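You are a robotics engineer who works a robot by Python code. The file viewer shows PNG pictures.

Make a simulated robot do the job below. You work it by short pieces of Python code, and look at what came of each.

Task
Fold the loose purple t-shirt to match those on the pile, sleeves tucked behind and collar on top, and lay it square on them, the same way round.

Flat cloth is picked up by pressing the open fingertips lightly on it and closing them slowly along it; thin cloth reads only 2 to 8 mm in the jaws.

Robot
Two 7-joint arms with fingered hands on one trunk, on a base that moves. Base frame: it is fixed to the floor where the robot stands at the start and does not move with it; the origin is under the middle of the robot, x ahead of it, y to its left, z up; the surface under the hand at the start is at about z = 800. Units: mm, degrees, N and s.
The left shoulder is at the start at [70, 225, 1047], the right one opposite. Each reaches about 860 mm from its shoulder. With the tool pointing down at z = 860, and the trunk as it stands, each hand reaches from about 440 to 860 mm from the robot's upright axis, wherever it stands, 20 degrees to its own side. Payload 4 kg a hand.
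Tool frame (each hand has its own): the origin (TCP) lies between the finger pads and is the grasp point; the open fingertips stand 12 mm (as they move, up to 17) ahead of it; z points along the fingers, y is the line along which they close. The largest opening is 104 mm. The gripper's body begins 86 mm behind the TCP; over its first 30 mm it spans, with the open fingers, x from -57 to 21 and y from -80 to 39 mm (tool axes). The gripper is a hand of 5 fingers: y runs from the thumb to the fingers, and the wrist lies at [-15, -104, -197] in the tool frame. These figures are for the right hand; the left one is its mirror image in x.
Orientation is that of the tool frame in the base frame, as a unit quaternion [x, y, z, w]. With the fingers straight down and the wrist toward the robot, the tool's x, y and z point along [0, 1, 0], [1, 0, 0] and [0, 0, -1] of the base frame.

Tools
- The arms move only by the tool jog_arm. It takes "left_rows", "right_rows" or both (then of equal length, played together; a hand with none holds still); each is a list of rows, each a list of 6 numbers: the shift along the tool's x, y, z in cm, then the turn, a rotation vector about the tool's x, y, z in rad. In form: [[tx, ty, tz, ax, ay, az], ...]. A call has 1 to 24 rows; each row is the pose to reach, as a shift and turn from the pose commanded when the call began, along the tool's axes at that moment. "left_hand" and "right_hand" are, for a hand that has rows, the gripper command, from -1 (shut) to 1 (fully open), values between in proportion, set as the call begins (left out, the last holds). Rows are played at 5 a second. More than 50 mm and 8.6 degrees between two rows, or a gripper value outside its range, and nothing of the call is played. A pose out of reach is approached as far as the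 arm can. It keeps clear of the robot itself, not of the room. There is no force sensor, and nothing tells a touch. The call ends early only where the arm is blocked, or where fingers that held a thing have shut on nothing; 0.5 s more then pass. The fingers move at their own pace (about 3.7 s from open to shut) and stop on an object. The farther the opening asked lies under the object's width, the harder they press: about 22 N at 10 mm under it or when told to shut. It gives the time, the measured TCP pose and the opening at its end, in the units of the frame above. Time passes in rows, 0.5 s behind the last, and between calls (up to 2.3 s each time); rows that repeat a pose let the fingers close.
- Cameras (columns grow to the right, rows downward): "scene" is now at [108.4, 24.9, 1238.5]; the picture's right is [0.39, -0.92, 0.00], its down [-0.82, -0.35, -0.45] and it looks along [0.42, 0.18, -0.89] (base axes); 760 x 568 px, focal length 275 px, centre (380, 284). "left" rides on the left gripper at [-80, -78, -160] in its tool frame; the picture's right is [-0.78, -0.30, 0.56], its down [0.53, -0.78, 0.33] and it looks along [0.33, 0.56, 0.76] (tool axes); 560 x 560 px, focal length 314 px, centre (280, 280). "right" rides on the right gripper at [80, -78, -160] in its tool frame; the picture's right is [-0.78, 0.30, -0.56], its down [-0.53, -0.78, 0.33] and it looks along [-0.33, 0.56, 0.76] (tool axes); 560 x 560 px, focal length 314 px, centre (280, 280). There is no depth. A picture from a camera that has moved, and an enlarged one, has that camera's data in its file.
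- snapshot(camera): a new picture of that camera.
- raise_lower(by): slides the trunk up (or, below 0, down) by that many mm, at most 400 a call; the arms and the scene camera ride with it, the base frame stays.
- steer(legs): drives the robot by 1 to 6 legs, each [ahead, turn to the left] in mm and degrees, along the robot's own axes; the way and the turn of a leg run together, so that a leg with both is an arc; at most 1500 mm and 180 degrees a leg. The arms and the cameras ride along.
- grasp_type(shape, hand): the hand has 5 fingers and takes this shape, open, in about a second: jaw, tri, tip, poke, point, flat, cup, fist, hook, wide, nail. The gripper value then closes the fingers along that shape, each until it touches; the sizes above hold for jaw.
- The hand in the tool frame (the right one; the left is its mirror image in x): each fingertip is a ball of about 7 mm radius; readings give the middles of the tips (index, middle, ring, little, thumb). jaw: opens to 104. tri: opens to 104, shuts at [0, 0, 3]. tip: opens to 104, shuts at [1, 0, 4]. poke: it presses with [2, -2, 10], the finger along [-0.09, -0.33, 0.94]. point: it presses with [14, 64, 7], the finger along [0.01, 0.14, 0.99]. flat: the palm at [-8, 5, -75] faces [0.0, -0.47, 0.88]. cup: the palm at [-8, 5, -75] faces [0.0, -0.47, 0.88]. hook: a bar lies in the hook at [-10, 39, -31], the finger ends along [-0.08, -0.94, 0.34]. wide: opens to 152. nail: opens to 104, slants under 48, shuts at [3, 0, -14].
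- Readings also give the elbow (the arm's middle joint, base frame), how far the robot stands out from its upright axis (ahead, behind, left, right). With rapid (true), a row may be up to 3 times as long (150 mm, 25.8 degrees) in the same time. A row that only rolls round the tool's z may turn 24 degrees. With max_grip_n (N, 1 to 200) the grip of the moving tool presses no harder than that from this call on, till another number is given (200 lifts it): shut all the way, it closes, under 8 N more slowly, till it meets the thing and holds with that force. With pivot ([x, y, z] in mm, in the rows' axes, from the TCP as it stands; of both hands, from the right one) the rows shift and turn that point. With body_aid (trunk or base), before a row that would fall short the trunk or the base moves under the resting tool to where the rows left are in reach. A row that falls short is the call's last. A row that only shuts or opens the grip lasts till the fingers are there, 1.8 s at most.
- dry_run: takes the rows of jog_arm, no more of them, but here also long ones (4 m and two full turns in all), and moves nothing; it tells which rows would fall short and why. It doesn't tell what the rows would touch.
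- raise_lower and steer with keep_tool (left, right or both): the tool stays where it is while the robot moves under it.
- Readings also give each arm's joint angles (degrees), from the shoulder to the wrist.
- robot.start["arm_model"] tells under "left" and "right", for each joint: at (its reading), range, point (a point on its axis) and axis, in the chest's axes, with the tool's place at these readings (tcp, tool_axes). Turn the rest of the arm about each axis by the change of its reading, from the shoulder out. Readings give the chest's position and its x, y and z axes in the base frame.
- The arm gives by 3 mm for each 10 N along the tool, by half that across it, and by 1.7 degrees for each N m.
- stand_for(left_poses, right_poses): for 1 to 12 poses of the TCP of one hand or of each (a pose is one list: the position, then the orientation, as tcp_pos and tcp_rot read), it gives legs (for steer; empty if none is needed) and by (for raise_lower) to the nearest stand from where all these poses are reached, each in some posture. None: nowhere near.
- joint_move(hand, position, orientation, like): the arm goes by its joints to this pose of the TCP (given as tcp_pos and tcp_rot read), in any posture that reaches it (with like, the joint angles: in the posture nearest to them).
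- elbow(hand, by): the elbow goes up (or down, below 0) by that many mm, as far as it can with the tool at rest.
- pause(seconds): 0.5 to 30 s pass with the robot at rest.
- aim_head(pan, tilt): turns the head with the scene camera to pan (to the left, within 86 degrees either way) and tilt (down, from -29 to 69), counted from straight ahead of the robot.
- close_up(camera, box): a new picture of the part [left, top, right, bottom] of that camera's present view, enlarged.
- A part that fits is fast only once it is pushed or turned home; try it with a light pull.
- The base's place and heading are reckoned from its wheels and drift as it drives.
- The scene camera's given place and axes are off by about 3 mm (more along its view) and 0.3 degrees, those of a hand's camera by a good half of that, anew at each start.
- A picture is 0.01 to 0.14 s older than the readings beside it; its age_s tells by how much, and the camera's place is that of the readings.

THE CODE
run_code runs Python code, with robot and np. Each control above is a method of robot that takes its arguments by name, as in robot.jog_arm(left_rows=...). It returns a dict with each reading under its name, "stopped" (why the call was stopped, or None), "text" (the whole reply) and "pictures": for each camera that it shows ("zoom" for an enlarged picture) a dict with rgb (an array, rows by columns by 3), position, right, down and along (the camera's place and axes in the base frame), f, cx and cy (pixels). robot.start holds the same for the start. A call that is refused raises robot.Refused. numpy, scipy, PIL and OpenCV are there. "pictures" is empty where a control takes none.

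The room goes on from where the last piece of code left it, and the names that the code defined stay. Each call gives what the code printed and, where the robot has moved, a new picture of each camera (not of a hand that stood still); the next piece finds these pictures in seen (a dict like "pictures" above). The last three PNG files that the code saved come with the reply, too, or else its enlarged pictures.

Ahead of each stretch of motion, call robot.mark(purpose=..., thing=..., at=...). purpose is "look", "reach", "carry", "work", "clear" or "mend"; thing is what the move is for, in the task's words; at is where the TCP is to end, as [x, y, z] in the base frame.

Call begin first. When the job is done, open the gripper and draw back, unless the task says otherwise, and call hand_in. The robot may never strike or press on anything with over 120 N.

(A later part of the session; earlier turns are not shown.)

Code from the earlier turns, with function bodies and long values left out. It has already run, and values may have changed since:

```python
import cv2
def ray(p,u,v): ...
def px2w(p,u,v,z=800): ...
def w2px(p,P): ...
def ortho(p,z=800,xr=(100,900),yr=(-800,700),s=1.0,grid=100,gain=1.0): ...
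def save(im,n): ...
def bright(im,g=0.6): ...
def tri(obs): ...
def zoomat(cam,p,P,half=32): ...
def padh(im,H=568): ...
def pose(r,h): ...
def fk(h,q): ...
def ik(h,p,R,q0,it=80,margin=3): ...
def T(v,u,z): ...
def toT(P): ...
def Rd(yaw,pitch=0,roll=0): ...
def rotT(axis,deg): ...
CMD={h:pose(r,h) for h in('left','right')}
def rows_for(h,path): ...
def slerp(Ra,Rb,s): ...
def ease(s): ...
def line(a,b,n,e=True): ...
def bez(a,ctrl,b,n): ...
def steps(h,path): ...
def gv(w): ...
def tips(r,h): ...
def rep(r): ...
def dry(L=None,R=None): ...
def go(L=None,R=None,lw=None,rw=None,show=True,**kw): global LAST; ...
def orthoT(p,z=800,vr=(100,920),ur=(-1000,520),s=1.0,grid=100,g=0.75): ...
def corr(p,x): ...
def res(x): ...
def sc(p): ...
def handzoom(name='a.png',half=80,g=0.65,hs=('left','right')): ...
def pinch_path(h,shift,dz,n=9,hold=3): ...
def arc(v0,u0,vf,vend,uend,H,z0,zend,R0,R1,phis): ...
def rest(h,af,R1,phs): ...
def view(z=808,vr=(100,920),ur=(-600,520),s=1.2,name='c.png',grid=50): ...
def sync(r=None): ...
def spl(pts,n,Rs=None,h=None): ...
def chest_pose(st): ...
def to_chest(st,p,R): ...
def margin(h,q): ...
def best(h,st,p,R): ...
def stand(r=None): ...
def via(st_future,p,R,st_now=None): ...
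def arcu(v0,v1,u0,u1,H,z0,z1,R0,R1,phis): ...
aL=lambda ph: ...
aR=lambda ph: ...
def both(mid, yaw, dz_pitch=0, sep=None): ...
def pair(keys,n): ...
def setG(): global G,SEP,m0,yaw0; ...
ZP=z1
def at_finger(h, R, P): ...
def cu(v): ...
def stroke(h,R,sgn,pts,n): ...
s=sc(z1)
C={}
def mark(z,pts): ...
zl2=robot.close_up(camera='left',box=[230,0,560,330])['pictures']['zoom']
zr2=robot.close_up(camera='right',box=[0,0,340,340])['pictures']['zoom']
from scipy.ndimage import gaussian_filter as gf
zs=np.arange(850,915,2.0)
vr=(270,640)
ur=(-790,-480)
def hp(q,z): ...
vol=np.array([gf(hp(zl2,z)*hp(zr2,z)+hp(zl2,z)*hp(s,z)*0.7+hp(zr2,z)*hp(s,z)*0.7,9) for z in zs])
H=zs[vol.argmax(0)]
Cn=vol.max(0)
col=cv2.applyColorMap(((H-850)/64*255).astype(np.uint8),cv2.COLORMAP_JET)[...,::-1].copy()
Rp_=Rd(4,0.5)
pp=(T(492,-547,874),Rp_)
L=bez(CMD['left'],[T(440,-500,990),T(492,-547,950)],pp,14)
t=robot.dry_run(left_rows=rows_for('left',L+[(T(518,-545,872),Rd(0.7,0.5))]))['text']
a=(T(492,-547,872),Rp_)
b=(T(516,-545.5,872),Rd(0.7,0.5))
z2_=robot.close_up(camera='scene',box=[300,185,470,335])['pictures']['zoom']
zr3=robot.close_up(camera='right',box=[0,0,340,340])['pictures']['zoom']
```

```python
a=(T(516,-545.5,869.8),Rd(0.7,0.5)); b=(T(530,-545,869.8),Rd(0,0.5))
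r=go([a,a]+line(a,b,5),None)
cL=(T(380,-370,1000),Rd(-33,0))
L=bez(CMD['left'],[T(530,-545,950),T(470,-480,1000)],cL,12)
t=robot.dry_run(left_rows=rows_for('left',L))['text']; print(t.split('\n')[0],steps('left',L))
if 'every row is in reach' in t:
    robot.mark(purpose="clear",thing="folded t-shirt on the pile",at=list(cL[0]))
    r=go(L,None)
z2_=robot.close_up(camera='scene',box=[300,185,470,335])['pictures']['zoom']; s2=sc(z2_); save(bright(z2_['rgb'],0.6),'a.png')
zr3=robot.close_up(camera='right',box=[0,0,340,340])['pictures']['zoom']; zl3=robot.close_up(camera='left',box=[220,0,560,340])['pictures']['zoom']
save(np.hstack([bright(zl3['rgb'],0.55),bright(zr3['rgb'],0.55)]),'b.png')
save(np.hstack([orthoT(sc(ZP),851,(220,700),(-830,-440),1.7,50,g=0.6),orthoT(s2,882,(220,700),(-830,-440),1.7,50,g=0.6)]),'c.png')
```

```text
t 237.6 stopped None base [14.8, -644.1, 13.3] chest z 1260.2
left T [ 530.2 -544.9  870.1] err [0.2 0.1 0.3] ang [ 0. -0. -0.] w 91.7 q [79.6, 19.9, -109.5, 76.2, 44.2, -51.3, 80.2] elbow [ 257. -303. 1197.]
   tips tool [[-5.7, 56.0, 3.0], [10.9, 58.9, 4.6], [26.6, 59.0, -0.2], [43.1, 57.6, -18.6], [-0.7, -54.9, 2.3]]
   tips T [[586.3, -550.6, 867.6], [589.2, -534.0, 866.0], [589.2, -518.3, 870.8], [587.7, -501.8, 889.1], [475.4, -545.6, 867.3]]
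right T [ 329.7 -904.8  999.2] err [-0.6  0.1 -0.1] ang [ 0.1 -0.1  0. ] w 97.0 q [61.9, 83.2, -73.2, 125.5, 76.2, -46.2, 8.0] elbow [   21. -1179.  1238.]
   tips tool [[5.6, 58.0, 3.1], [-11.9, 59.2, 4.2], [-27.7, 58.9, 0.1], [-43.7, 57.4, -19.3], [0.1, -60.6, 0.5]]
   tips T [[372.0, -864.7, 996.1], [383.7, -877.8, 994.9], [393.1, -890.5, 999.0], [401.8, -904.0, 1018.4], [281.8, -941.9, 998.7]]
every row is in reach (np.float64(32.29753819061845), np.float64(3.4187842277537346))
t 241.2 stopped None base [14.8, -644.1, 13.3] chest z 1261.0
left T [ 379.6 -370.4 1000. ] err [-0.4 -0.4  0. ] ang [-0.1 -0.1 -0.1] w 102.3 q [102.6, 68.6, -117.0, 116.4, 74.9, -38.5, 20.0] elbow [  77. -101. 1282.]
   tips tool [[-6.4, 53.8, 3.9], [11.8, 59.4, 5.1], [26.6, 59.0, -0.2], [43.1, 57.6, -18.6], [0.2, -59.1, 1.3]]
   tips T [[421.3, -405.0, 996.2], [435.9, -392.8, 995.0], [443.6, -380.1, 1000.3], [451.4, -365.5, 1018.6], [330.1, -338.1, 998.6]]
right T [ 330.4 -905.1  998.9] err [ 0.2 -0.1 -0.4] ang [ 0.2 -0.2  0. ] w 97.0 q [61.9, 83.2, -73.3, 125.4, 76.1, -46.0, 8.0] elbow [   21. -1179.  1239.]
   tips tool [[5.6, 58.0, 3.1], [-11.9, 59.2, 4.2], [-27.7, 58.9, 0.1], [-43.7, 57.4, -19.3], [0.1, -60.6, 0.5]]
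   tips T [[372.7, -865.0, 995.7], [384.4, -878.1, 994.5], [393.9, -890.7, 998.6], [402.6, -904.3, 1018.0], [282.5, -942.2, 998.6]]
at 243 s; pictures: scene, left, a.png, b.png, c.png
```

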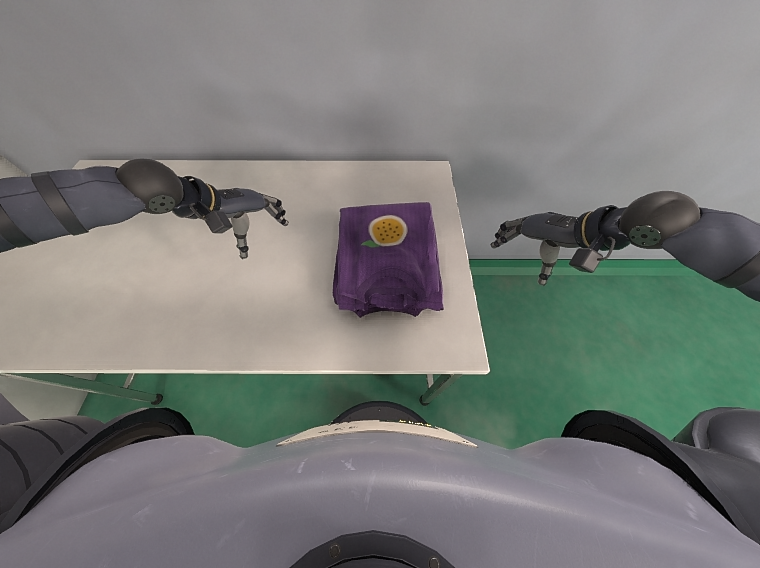

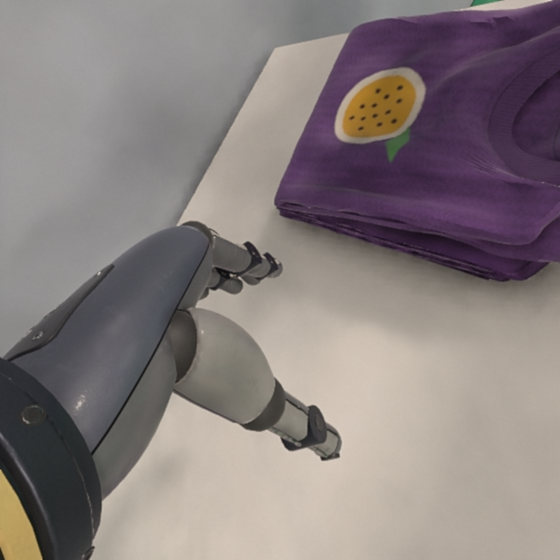

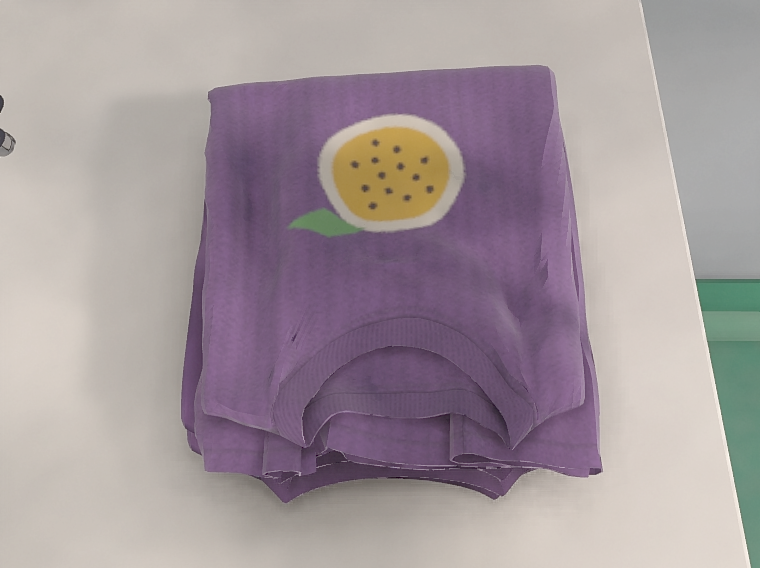

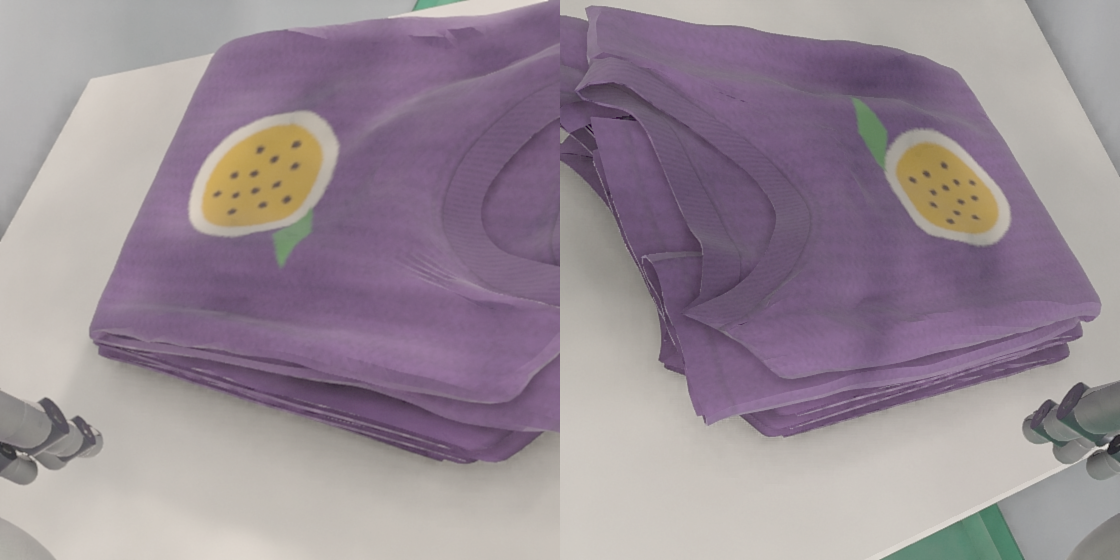

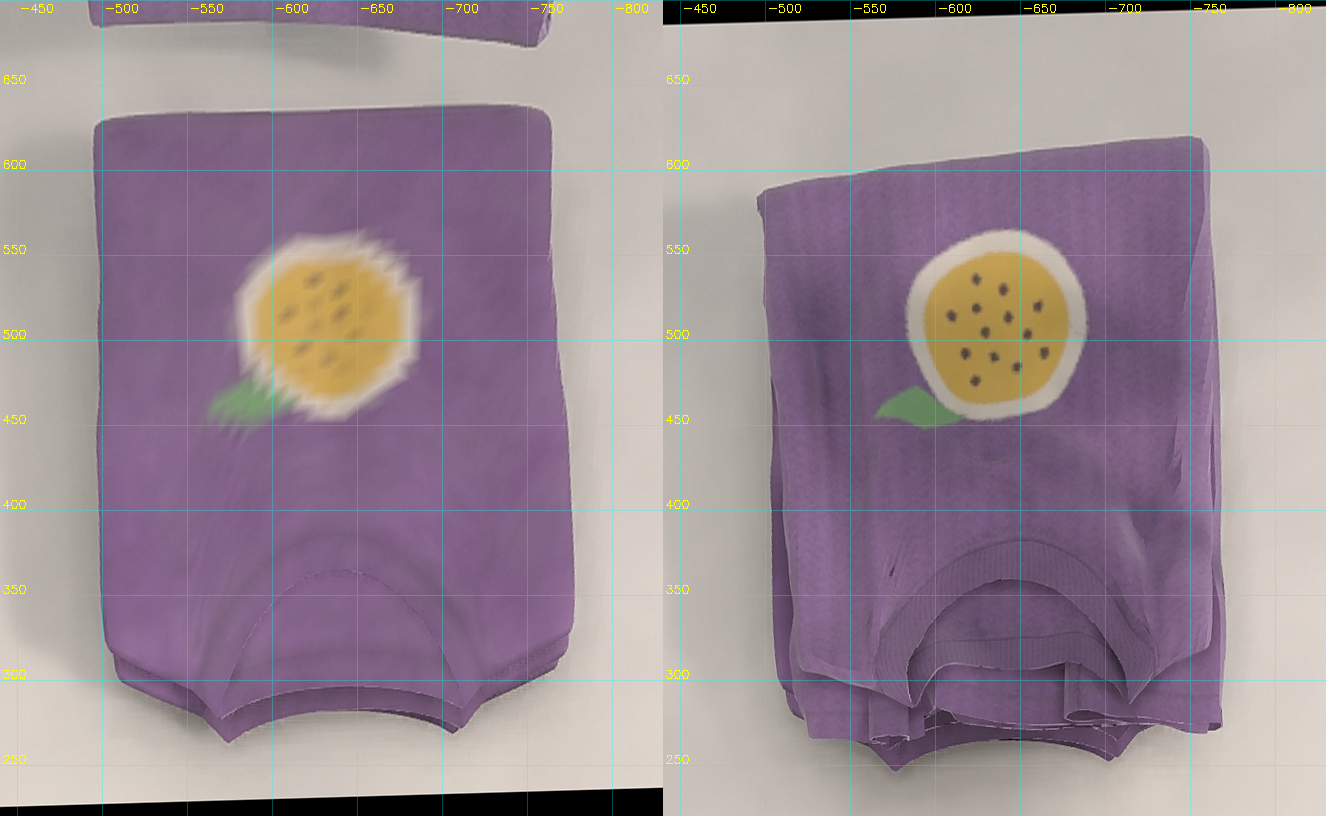

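```python
for n,obs in {'far L':[(s2,210,92),(zl3,90,328),(zr3,397,70)],'far R':[(s2,550,67),(zl3,218,45),(zr3,538,306)],'hem R':[(s2,601,473),(zr3,147,424)],'collar L':[(s2,305,446),(zr3,17,93)],'collar R':[(s2,511,449),(zr3,125,315)]}.items():
    X,e=tri(obs); C[n]=toT(X); print(n,np.round(C[n]),[float(np.round(np.abs(x).max(),1)) for x in e])
C['hem L']=toT(px2w(s2,205,470,857)); print('hem L',C['hem L'].round())
Q=np.array([C[k][:2] for k in('far L','far R','hem R','hem L')]); ax=(Q[0]+Q[1])/2-(Q[2]+Q[3])/2
print('centre',Q.mean(0).round(),'length',np.linalg.norm(ax).round(),'widths',np.linalg.norm(Q[0]-Q[1]).round(),np.linalg.norm(Q[2]-Q[3]).round(),'yaw',np.degrees(np.arctan2(ax[1],ax[0])).round(1))
```

```text
far L [ 591. -496.  878.] [2.4, 0.7, 2.2]
far R [ 610. -757.  891.] [1.2, 2.3, 1.5]
hem R [ 286. -775.  853.] [0.1, 0.2]
collar L [ 286. -586.  880.] [0.6, 0.6]
collar R [ 294. -716.  867.] [0.0, 0.1]
hem L [ 278. -521.  857.]
centre [ 441. -637.] length 319.0 widths 261.0 253.0 yaw 3.8
at 243 s; pictures: none, as the robot has not moved
```

Request:
hand_in()

```text
Handed in.
```

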